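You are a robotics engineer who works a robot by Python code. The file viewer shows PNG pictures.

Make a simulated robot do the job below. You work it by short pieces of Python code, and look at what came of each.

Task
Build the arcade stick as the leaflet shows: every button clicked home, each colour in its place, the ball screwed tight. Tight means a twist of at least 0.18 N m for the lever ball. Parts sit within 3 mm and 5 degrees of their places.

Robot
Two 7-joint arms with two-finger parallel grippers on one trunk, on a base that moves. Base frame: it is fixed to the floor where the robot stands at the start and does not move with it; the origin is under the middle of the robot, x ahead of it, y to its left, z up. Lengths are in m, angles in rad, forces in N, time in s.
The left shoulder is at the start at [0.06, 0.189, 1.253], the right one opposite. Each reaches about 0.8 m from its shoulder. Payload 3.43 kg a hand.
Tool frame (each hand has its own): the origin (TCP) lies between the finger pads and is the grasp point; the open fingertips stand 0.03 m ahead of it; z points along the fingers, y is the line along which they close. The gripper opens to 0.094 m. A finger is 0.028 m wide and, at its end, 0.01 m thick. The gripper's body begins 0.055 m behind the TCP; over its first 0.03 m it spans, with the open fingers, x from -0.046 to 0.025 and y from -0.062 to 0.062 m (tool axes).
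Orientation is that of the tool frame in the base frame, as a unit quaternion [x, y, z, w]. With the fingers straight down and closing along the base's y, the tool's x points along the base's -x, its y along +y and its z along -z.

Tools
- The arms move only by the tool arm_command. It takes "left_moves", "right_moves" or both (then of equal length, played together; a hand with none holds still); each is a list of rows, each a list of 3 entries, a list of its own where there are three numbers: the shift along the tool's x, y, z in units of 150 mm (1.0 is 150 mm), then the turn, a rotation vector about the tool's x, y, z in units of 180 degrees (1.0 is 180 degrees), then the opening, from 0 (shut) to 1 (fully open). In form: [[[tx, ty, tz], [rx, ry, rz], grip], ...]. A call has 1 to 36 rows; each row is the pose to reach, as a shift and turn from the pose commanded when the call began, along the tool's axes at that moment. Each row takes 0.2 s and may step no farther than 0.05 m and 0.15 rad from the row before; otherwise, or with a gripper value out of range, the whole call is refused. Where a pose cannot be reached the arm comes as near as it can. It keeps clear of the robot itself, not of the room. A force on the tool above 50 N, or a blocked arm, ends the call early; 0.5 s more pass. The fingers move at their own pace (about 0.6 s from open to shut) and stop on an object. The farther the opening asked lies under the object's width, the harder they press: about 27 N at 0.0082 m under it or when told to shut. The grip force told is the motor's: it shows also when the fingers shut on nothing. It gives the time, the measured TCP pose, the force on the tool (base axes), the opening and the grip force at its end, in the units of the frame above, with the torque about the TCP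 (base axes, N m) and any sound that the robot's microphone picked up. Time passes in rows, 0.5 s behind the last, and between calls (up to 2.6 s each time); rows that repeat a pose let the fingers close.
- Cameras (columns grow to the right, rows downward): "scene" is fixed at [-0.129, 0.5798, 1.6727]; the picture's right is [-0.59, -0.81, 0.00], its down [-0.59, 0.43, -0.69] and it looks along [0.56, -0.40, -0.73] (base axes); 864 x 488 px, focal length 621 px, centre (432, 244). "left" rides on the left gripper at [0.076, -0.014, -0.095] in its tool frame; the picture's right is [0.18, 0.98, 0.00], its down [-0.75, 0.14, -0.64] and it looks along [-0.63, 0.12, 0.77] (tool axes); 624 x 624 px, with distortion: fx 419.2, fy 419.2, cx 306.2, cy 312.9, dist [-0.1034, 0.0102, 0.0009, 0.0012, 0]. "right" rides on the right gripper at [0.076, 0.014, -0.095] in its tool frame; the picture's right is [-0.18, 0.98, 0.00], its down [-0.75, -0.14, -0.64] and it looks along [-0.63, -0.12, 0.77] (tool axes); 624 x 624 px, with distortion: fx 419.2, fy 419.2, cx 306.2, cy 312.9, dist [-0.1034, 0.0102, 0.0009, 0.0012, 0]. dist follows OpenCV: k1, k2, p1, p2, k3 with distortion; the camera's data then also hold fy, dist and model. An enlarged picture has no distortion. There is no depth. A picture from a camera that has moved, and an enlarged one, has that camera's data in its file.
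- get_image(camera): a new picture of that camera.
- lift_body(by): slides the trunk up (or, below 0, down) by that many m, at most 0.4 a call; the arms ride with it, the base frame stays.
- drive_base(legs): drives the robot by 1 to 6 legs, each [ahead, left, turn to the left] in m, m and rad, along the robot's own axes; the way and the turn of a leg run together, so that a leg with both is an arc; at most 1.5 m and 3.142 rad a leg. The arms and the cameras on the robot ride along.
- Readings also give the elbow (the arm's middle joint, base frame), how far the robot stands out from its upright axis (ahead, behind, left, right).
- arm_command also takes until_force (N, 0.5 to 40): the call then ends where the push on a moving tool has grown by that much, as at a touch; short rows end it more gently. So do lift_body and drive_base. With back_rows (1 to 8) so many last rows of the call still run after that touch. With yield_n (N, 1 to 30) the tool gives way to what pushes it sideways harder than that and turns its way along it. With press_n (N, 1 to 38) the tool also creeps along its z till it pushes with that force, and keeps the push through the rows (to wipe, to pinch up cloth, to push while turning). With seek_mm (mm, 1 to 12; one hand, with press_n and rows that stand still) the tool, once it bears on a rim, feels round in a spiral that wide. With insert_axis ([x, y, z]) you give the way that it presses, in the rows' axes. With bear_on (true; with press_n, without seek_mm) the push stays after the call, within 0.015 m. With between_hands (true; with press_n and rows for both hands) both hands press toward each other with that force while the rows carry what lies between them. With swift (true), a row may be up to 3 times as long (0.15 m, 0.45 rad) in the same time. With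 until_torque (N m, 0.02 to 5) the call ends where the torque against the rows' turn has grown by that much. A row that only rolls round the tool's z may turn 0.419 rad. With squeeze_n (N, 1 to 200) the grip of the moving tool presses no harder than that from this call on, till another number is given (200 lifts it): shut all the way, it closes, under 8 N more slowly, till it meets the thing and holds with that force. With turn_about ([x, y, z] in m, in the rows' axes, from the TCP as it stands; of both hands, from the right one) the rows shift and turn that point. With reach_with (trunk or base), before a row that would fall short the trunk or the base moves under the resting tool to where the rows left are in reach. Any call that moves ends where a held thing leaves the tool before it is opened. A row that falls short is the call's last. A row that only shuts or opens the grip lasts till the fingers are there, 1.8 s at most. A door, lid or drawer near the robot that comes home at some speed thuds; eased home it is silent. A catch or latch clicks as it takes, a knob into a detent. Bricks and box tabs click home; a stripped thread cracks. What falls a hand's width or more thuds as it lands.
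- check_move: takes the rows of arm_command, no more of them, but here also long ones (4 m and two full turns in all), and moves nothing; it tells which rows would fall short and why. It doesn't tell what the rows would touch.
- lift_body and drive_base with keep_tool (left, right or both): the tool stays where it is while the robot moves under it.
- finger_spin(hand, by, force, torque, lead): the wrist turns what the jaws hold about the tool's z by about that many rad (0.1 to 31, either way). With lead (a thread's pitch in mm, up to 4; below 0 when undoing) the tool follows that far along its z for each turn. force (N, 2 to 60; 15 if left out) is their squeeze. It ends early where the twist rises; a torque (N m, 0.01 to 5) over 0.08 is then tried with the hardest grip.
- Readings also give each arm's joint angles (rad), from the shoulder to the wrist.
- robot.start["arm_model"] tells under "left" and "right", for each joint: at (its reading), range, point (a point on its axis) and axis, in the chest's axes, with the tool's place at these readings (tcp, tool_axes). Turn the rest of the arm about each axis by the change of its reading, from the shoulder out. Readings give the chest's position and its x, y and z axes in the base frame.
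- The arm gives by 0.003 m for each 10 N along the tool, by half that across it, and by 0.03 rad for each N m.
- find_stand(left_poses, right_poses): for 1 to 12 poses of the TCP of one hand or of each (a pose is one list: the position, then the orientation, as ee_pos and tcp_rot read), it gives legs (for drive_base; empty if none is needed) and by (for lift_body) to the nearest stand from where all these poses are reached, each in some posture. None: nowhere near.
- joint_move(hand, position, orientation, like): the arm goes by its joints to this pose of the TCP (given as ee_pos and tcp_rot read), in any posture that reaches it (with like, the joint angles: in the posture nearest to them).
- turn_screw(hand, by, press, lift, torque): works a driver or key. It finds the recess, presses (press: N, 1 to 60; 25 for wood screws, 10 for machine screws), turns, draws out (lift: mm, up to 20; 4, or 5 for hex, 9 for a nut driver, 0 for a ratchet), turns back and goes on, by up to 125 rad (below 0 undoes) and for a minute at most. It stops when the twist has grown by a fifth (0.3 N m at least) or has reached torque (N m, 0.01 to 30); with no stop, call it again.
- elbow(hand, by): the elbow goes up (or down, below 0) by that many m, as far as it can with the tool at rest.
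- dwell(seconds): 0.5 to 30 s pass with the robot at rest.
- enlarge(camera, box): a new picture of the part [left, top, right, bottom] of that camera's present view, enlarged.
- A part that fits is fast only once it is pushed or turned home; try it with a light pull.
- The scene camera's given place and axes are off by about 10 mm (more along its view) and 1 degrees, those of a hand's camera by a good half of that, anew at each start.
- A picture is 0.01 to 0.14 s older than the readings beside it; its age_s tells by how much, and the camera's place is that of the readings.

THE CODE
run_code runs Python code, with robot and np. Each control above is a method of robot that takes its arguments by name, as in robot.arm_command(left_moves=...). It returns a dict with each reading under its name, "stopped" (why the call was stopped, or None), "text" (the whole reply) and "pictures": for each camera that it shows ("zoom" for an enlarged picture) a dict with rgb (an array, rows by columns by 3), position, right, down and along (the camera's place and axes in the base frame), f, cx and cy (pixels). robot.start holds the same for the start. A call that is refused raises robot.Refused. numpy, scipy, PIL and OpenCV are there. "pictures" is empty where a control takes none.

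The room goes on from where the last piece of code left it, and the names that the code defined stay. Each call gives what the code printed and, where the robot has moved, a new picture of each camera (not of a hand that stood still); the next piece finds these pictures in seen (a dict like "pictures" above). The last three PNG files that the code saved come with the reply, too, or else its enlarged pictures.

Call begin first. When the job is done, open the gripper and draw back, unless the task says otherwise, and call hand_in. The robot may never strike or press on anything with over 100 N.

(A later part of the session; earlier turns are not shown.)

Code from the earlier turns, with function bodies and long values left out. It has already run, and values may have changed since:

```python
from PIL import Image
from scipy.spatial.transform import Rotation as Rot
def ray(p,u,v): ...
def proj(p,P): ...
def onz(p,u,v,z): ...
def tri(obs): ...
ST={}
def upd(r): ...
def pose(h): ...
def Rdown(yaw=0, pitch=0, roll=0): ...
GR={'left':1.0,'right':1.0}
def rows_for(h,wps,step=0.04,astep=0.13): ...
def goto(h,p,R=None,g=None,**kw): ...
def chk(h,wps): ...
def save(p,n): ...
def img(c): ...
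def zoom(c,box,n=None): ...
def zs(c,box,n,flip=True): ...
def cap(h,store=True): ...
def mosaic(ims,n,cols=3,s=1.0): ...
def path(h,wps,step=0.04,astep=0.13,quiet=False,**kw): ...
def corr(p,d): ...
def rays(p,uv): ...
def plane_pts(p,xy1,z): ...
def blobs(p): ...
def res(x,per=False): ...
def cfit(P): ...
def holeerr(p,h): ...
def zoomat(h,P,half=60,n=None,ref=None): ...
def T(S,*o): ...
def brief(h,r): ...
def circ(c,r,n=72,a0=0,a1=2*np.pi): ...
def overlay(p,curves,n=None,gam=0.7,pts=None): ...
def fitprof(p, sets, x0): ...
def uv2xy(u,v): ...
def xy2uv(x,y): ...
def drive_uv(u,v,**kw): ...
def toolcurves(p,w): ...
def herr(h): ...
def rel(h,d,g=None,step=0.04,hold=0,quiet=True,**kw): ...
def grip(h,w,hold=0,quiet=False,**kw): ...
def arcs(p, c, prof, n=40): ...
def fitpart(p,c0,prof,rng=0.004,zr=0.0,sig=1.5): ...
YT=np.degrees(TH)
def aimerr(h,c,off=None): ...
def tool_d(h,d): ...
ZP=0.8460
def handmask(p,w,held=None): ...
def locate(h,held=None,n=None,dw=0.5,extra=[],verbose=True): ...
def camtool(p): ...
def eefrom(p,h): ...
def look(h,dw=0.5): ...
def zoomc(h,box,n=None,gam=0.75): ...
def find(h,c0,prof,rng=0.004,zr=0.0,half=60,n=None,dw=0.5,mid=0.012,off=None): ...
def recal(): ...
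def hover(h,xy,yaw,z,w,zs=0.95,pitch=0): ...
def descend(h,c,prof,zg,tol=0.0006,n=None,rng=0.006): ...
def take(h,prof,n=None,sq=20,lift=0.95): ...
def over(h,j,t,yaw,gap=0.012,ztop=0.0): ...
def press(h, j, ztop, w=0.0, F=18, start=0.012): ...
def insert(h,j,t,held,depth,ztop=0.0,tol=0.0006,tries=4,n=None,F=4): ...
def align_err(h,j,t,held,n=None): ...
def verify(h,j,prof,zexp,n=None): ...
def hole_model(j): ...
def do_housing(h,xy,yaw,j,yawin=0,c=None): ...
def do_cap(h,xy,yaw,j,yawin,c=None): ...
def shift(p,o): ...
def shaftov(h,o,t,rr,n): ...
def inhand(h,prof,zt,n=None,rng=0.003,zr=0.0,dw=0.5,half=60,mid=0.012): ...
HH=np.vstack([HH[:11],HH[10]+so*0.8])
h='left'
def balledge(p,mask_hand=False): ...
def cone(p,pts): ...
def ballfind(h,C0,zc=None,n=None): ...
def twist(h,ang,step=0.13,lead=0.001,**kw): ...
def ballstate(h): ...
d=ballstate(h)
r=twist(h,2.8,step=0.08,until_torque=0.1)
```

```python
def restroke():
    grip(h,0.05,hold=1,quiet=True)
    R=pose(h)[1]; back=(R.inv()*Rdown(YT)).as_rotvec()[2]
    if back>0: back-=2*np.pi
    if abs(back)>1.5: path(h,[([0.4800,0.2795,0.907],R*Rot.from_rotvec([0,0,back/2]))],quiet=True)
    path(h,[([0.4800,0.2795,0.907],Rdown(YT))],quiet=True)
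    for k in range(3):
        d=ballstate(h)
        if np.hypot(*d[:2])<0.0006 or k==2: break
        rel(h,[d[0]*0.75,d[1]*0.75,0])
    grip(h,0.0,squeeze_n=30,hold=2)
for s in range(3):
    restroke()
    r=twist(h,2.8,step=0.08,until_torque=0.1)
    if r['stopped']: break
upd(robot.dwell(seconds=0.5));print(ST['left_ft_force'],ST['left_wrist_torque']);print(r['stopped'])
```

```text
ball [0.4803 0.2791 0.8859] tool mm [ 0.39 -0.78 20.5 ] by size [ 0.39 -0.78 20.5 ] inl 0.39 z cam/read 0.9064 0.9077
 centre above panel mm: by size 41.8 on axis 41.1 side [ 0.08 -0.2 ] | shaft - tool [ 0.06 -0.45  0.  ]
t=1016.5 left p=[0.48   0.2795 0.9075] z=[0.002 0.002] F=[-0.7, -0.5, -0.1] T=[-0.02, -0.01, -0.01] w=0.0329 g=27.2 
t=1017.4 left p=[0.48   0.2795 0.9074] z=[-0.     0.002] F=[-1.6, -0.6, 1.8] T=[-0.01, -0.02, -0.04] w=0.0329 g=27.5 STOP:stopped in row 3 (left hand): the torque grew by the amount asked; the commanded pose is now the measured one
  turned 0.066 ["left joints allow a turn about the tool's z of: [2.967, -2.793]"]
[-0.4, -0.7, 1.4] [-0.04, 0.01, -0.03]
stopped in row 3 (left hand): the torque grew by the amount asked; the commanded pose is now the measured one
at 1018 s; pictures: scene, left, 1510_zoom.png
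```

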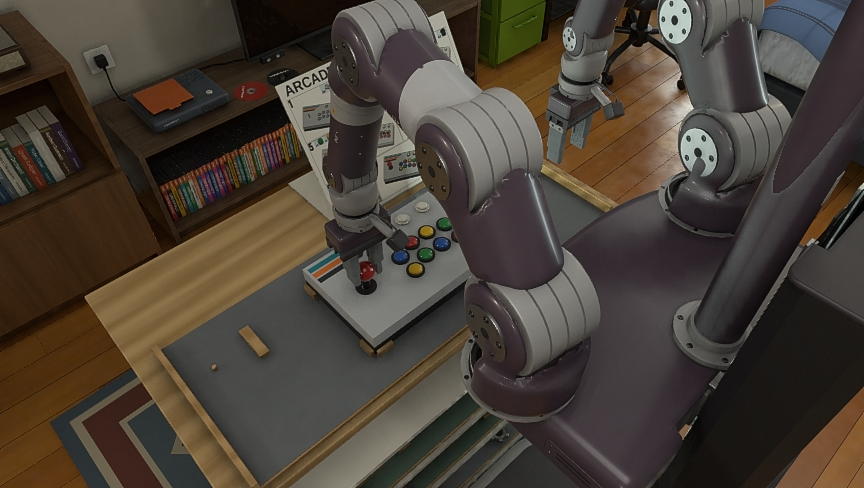

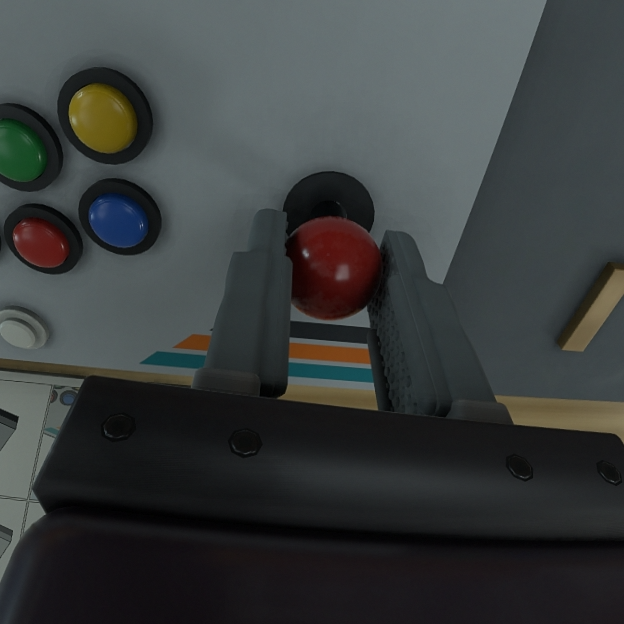

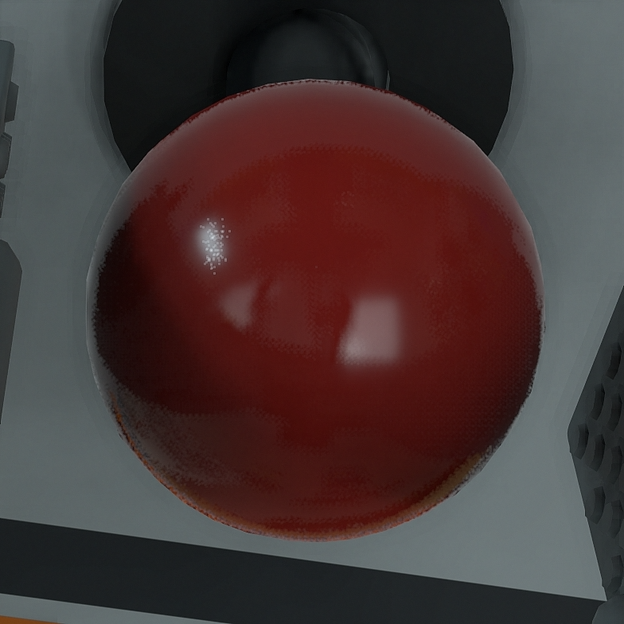

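```python
def tq(n=3):
    v=[]
    for i in range(n): upd(robot.dwell(seconds=0.5)); v.append(ST['left_wrist_torque'][2])
    return np.array(v)
tot=0
for s in range(14):
    rows=[[[0,0,0],[0,0,0.015*i/np.pi],0.0] for i in (1,2)]
    R0=pose(h)[1]; r=upd(robot.arm_command(left_moves=rows,until_torque=0.25)); a=(R0.inv()*pose(h)[1]).as_rotvec()[2]; tot+=a
    t0=ST['left_wrist_torque'][2]; v=tq(); print(s,round(tot,3),t0,v,ST['left_ft_force'],r['stopped'],[l for l in r['text'].split('\n') if 'heard' in l])
    if r['stopped'] or v.mean()>0.2: break
```

```text
0 0.02 0.14 [0.04 0.02 0.05] [0.0, 0.0, 0.4] None []
1 0.044 0.14 [0.06 0.07 0.05] [-0.3, -0.9, 0.0] None []
2 0.076 0.13 [0.05 0.04 0.07] [-1.1, -0.5, 1.0] None []
3 0.102 0.05 [0.05 0.02 0.05] [-0.6, -1.0, -0.1] None []
4 0.126 0.11 [0.03 0.03 0.01] [-1.3, -2.4, 0.1] None []
5 0.158 0.08 [ 0.05  0.   -0.02] [-1.0, -1.0, -0.1] None []
6 0.182 0.15 [0.03 0.02 0.04] [-0.3, 0.3, -0.9] None []
7 0.208 0.09 [0.05 0.02 0.01] [-0.4, -0.9, 0.5] None []
8 0.244 0.1 [0.04 0.02 0.02] [-0.5, -1.4, 0.9] None []
9 0.271 0.12 [ 0.05  0.05 -0.02] [-0.8, -0.4, 0.2] None []
10 0.299 0.18 [0.05 0.02 0.01] [-1.4, -1.2, 0.1] None []
11 0.323 0.16 [0.05 0.02 0.  ] [-0.5, -0.5, 0.1] None []
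12 0.346 0.16 [0.07 0.07 0.02] [-0.4, -1.0, 1.0] None []
13 0.368 0.13 [0.04 0.02 0.  ] [-0.9, -0.7, 0.9] None []
at 1048 s; pictures: scene, left
```

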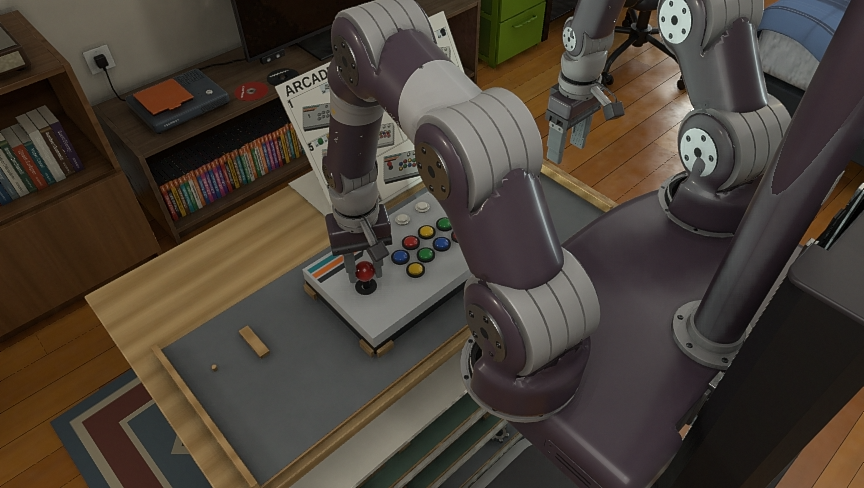

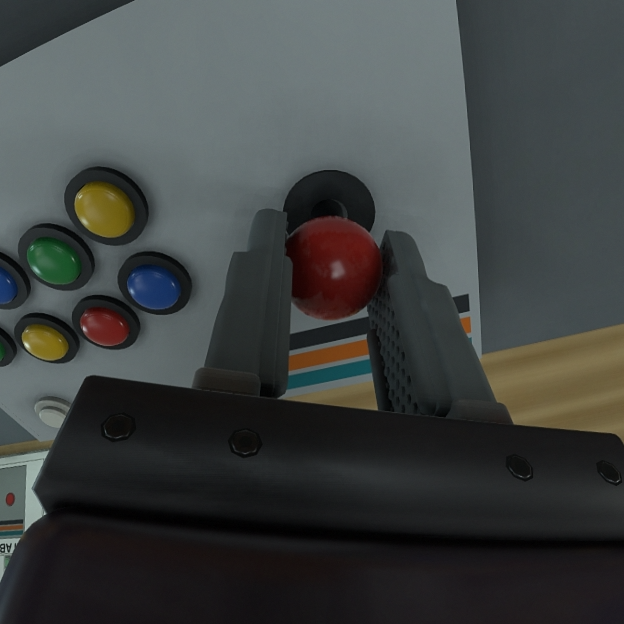

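```python
r=twist(h,1.0,step=0.03,lead=0,until_torque=0.24);print(r['text'][-400:])
print(tq())
```

```text
t=1054.9 left p=[0.4811 0.2787 0.9082] z=[-0.002  0.001] F=[-1.0, -1.1, 1.1] T=[0.0, -0.04, -0.1] w=0.0326 g=26.2 STOP:stopped in row 27 (left hand): the torque grew by the amount asked; the commanded pose is now the measured one
  turned 0.735 ["left joints allow a turn about the tool's z of: [1.92, -4.014]"]
e tool's z of: [1.92, -4.014]
trunk travel left (down, up): [-0.769, 0.221]
robot x, y, heading: [0.0536, 0.1039, 0.1]
stands out: [0.49, 0.258, 0.263, 0.34]
chest position: [0.0617, 0.1027, 1.2004]
chest axes: [[0.9951, 0.0985, -0.0016], [-0.0985, 0.9951, 0.0007], [0.0016, -0.0005, 1.0]]
stopped in row 27 (left hand): the torque grew by the amount asked; the commanded pose is now the measured one
[-0.07 -0.05 -0.03]
at 1056 s; pictures: scene, left
```

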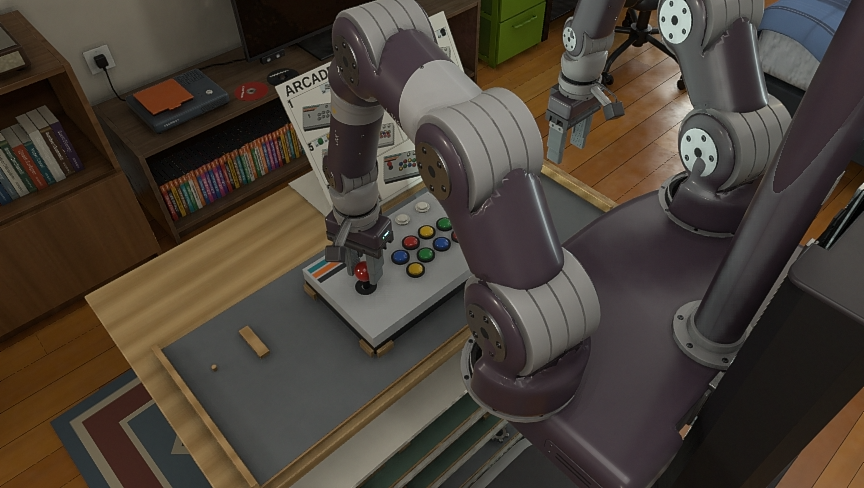

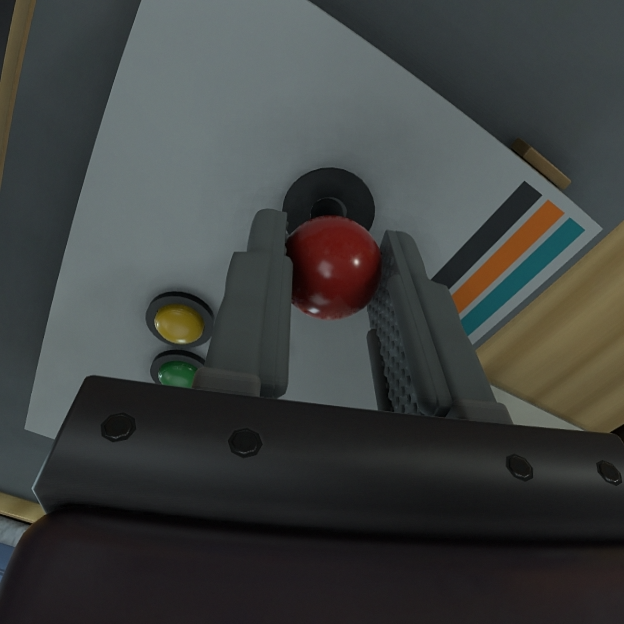

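```python
restroke()
print(tq())
r=twist(h,0.8,step=0.03,lead=0,until_torque=0.22)
print(tq())
```

```text
ball [0.4794 0.2798 0.8862] tool mm [-1.97 -0.47 20.56] by size [-1.97 -0.47 20.56] inl 0.38 z cam/read 0.9068 0.9062
 centre above panel mm: by size 40.3 on axis 41.4 side [ 0.04 -0.09] | shaft - tool [ 1.3 -0.4  0. ]
 ball [0.4811 0.2798 0.8863] tool mm [-0.92 -0.01 21.08] by size [-0.92 -0.01 21.08] inl 0.39 z cam/read 0.9074 0.9069
 centre above panel mm: by size 40.5 on axis 41.3 side [ 0.04 -0.11] | shaft - tool [ 0.38 -0.02  0.  ]
t=1063.0 left p=[0.4799 0.2803 0.9067] z=[-0.002 -0.002] F=[0.0, -0.8, 0.4] T=[0.0, 0.01, 0.03] w=0.0331 g=27.0 
[0.   0.01 0.03]
t=1065.5 left p=[0.4794 0.2802 0.9066] z=[0.004 0.004] F=[-0.8, 0.3, 1.7] T=[-0.03, -0.01, -0.15] w=0.033 g=27.1 STOP:stopped in row 3 (left hand): the torque grew by the amount asked; the commanded pose is now the measured one
  turned 0.03 ["left joints allow a turn about the tool's z of: [3.142, -2.793]"]
[-0.04 -0.01 -0.02]
at 1067 s; pictures: scene, left, 1583_zoom.png, 1589_zoom.png
```

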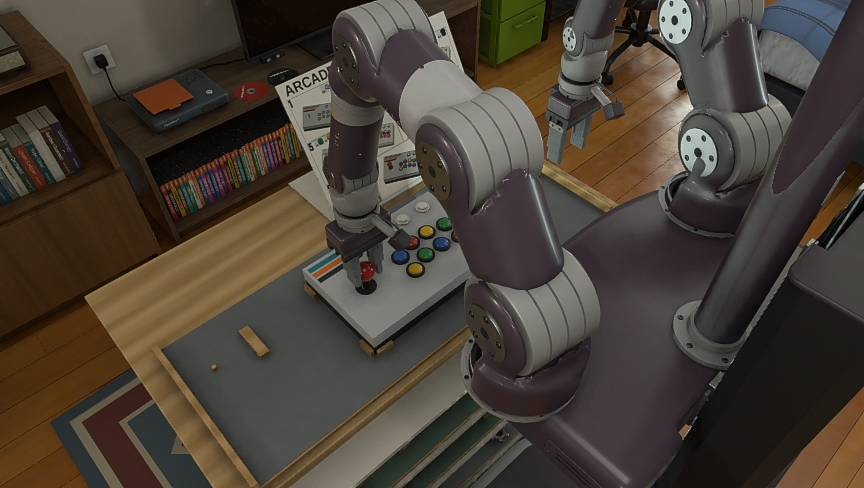

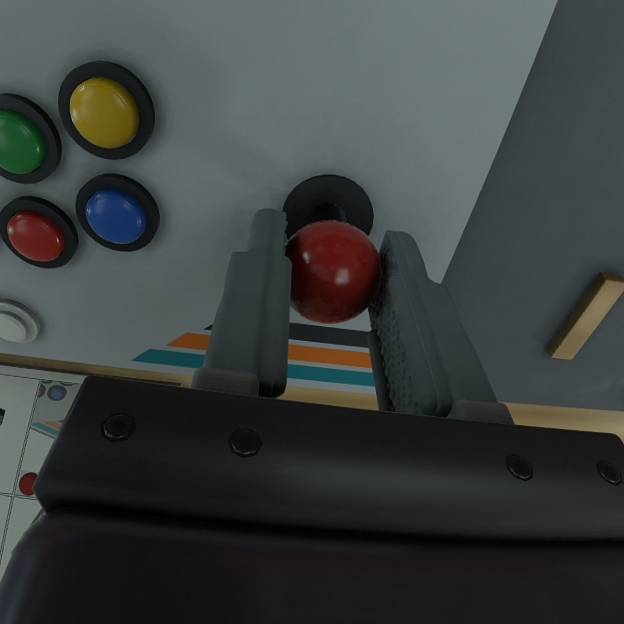

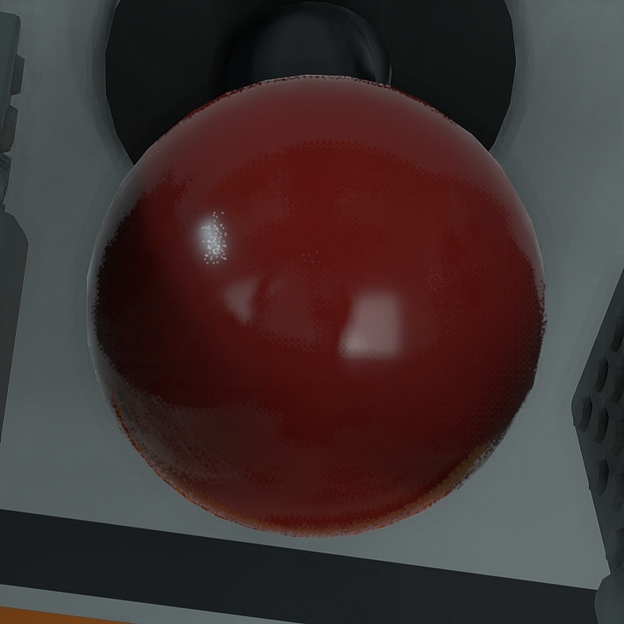

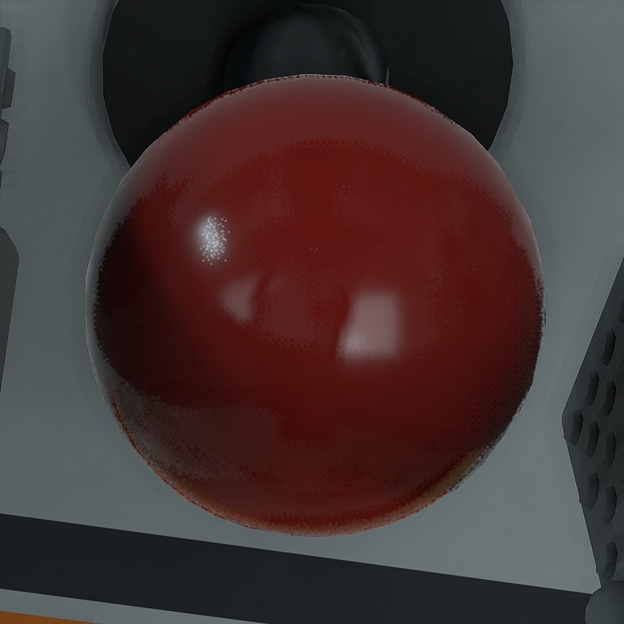

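```python
print(tq(2))
r=twist(h,0.7,step=0.025,lead=0,until_torque=0.29)
print(tq())
```

```text
[-0.06 -0.04]
t=1072.8 left p=[0.4793 0.2799 0.9075] z=[0.002 0.004] F=[-0.5, -0.9, 0.7] T=[0.04, -0.05, -0.04] w=0.0324 g=26.8 STOP:stopped in row 14 (left hand): the torque grew by the amount asked; the commanded pose is now the measured one
  turned 0.301 ["left joints allow a turn about the tool's z of: [2.793, -3.142]"]
[-0.02  0.    0.  ]
at 1074 s; pictures: scene, left
```

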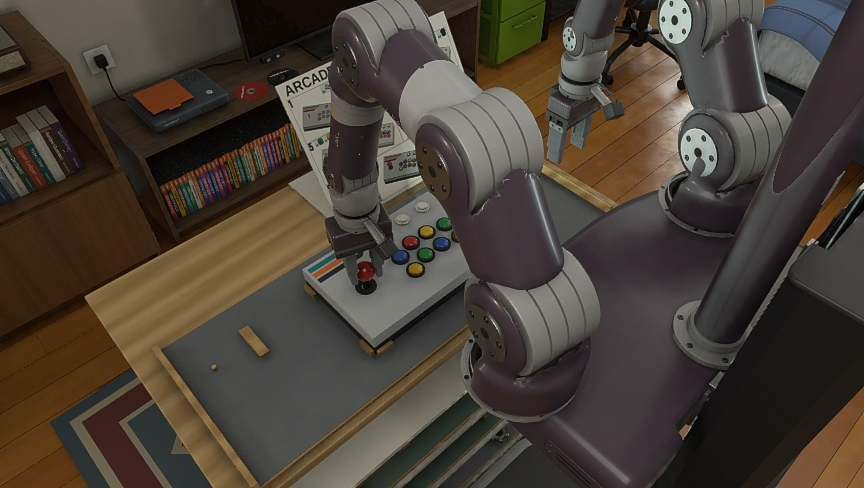

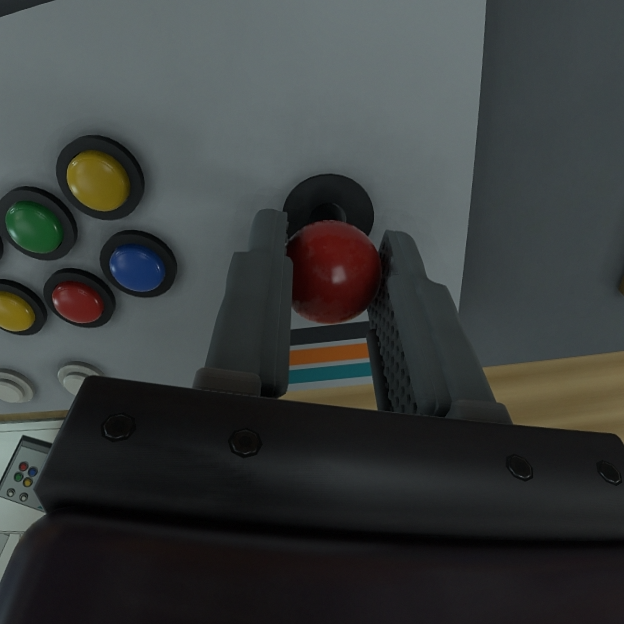

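```python
print(tq(2))
r=twist(h,0.8,step=0.025,lead=0,until_torque=0.31)
print(tq(),[l for l in r['text'].split('\n') if 'heard' in l])
```

```text
[0.01 0.02]
t=1079.1 left p=[0.4794 0.28   0.9075] z=[-0.002  0.   ] F=[-0.3, -0.6, 0.3] T=[0.02, -0.02, -0.16] w=0.0324 g=27.0 STOP:stopped in row 9 (left hand): the torque grew by the amount asked; the commanded pose is now the measured one
  turned 0.176 ["left joints allow a turn about the tool's z of: [2.618, -3.316]"]
[-0.09 -0.03 -0.03] []
at 1081 s; pictures: scene, left
```

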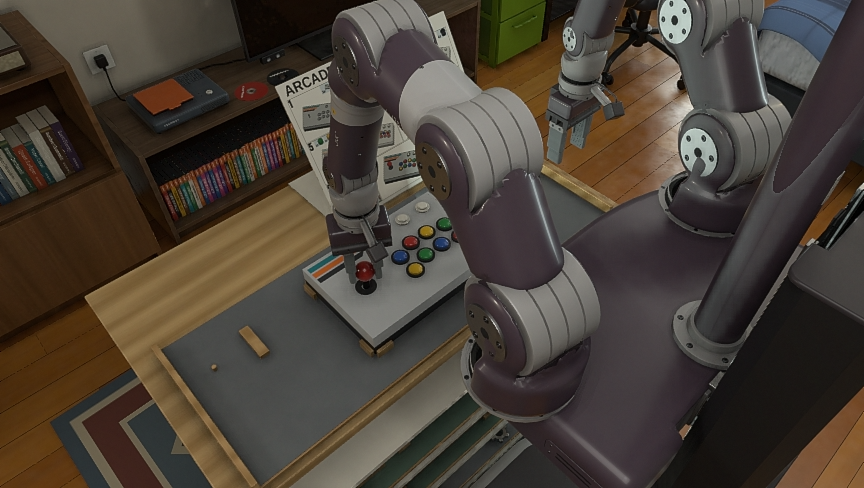

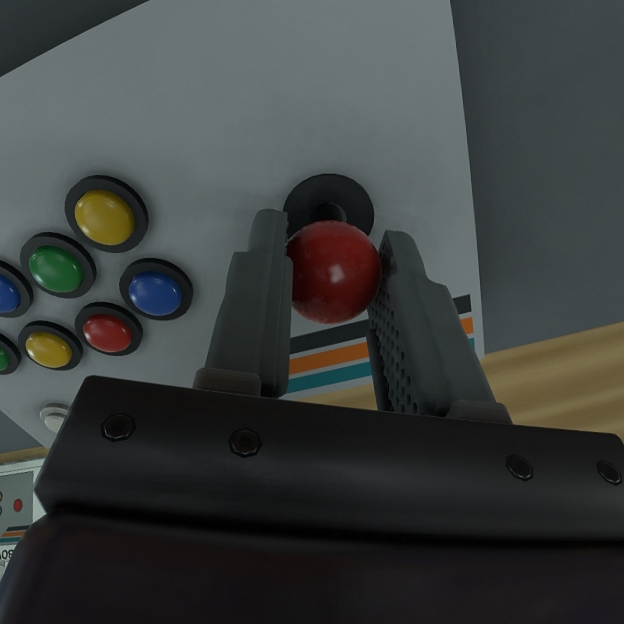

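```python
r=twist(h,0.075,step=0.025,lead=0,until_torque=0.42)
print(tq(2))
grip(h,0.055,hold=1)
d=ballstate(h)
rel(h,[0,0,0.06],step=0.02)
goto(h,[0.47,0.19,1.03],Rdown(YT,-10),1.0)
p=look(h);save(p,'a.png')
```

```text
t=1082.4 left p=[0.4795 0.28   0.9075] z=[-0.003  0.003] F=[-1.7, -0.8, 4.4] T=[-0.04, 0.02, 0.11] w=0.0324 g=27.1 
  turned 0.07 ["left joints allow a turn about the tool's z of: [2.443, -3.316]"]
[0.1  0.08]
t=1084.2 left p=[0.4789 0.2795 0.9051] z=[-0.003  0.005] F=[0.5, -0.3, -0.3] T=[-0.01, 0.02, -0.01] w=0.0552 g=0.0 
 ball [0.4812 0.2787 0.8853] tool mm [-2.19 -0.01 20.35] by size [-2.19 -0.01 20.35] inl 0.35 z cam/read 0.9057 0.9051
 centre above panel mm: by size 39.5 on axis 41.6 side [-0.02 -0.11] | shaft - tool [ 0.56 -0.64  0.  ]
t=1087.7 left p=[0.4715 0.1907 1.0301] z=[-0.176 -0.021] F=[-0.4, 0.2, 0.3] T=[0.0, 0.01, -0.01] w=0.0941 g=0.1
at 1088 s; pictures: scene, left, a.png
```

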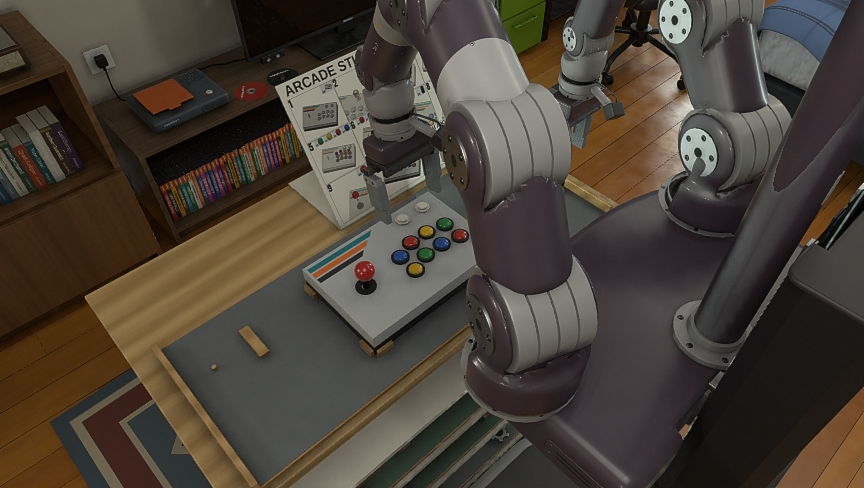

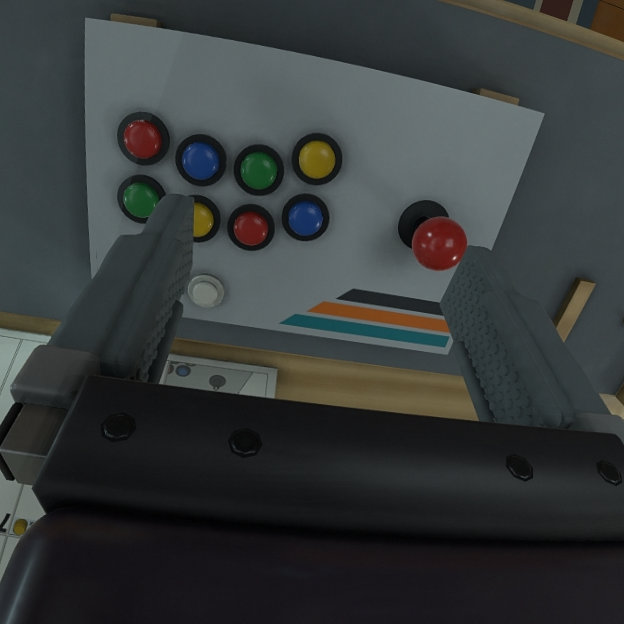

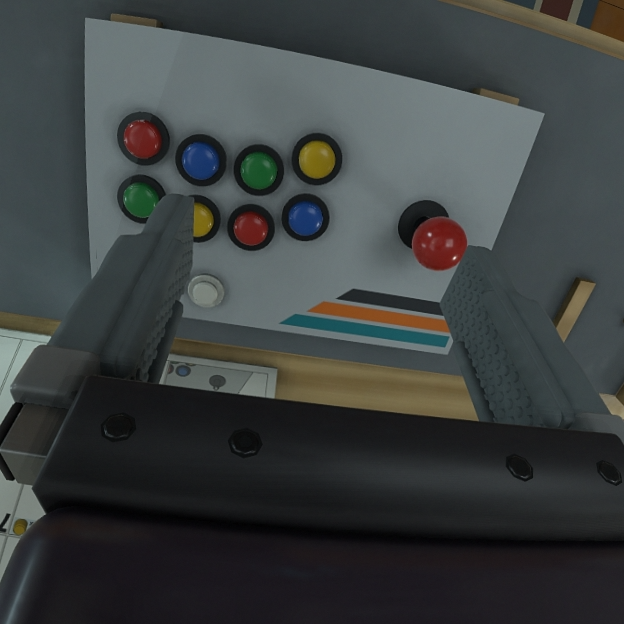

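```python
goto('left',[0.38,0.52,1.05],Rdown(YT),1.0)
w=[([0.43,0.03,0.96],Rdown(65,45),1.0)]
chk('right',w); path('right',w)
p=look('right')
def zs2(P,half,n):
    z=zoomat('right',P,half,None,p); Image.fromarray((255*(z['rgb'][::-1,::-1]/255.)**0.7).astype(np.uint8)).save(n)
zs2(np.r_[HH[10],ZP+0.028],55,'a.png'); zs2([0.51,0.135,ZP],150,'b.png')
```

```text
t=1091.0 left p=[0.3815 0.5204 1.0493] z=[-0.     0.002] F=[-0.4, 0.3, 0.1] T=[0.02, 0.0, -0.01] w=0.0941 g=0.0 
every row is in reach
t=1094.0 right p=[0.4306 0.0297 0.9612] z=[0.302 0.638] F=[-0.7, 1.0, -0.8] T=[0.02, 0.04, 0.0] w=0.094 g=0.1
at 1094 s; pictures: scene, right, left, a.png, b.png
```

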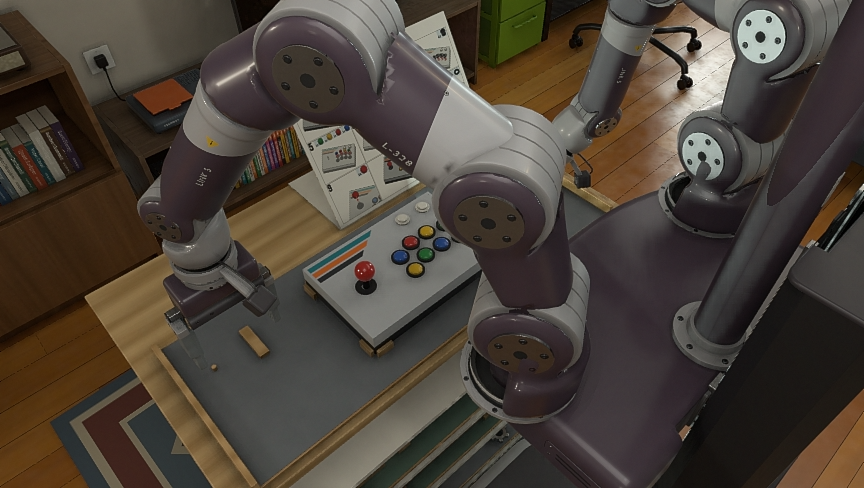

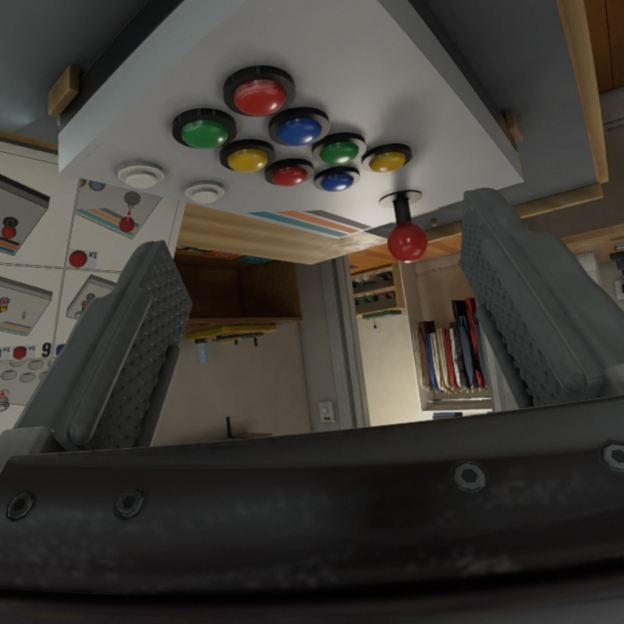

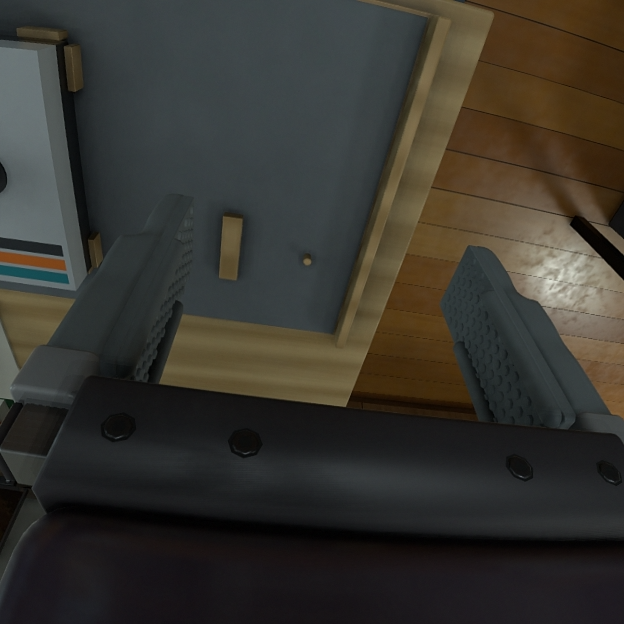

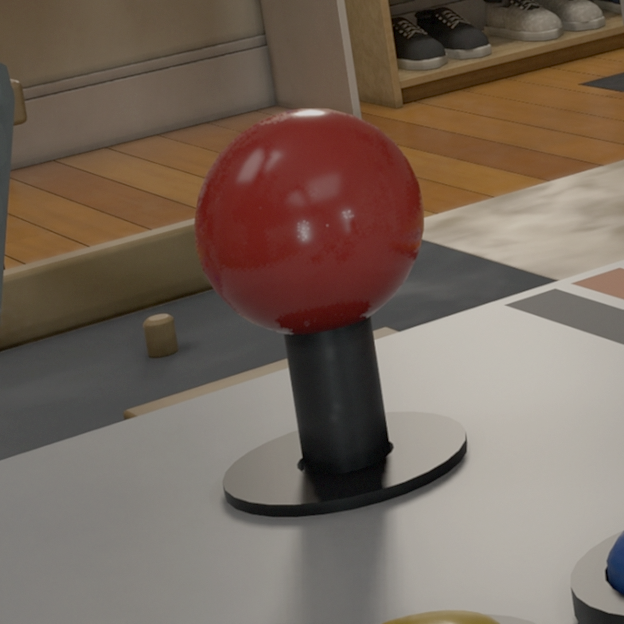

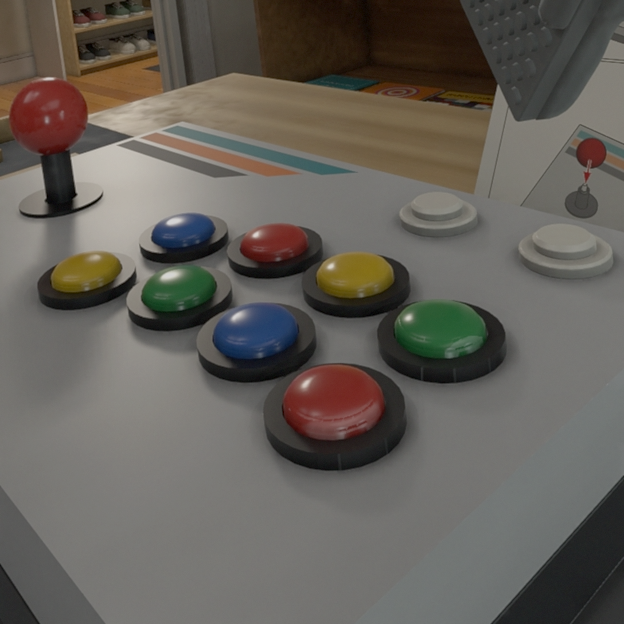

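```python
goto('right',[0.42,-0.18,1.05],Rdown(YT),1.0)
upd(robot.dwell(seconds=1.0))
zoom('scene',[280,170,520,370],'a.png')
```

```text
t=1096.9 right p=[ 0.42   -0.1805  1.0477] z=[0.002 0.008] F=[0.7, -0.6, -0.3] T=[0.0, -0.02, -0.01] w=0.094 g=0.0
at 1098 s; pictures: scene, right, a.png
```

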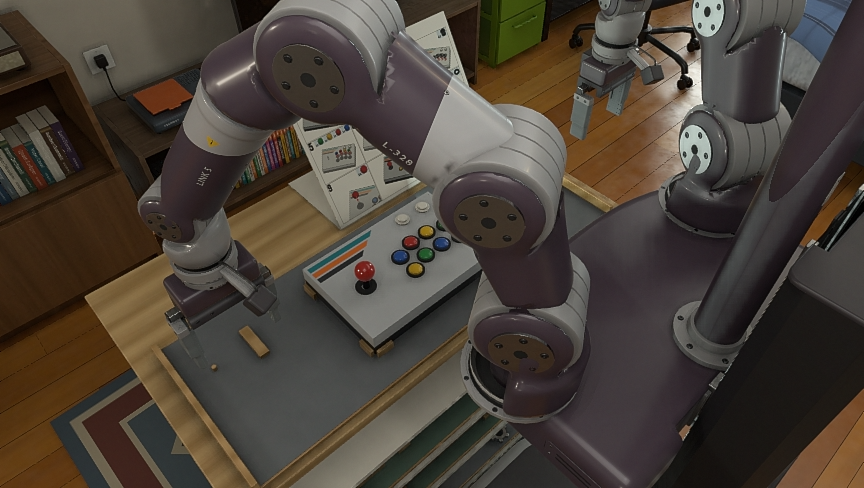

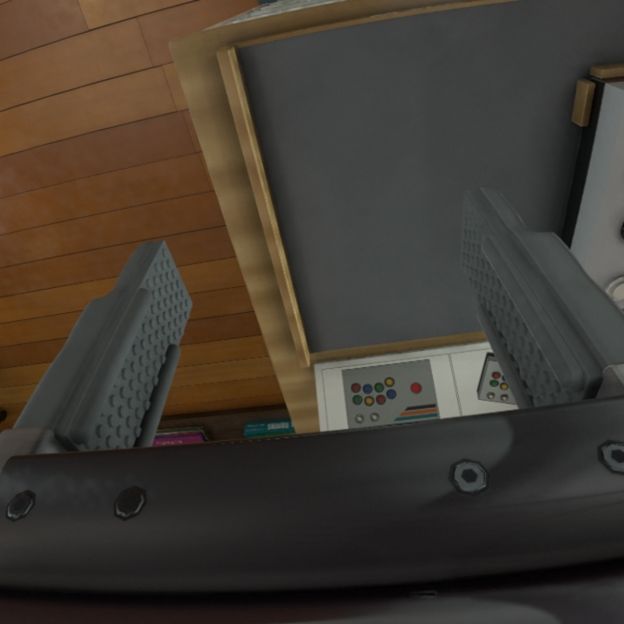

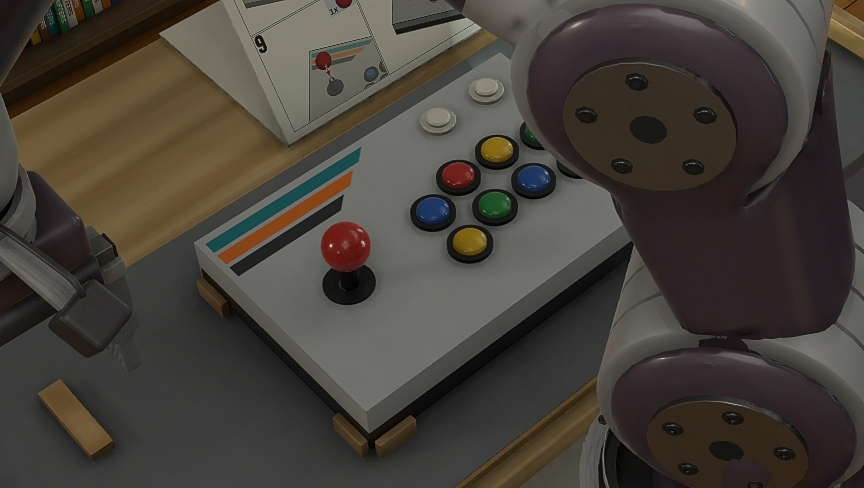

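Request:
hand_in()

```text
Handed in.
```

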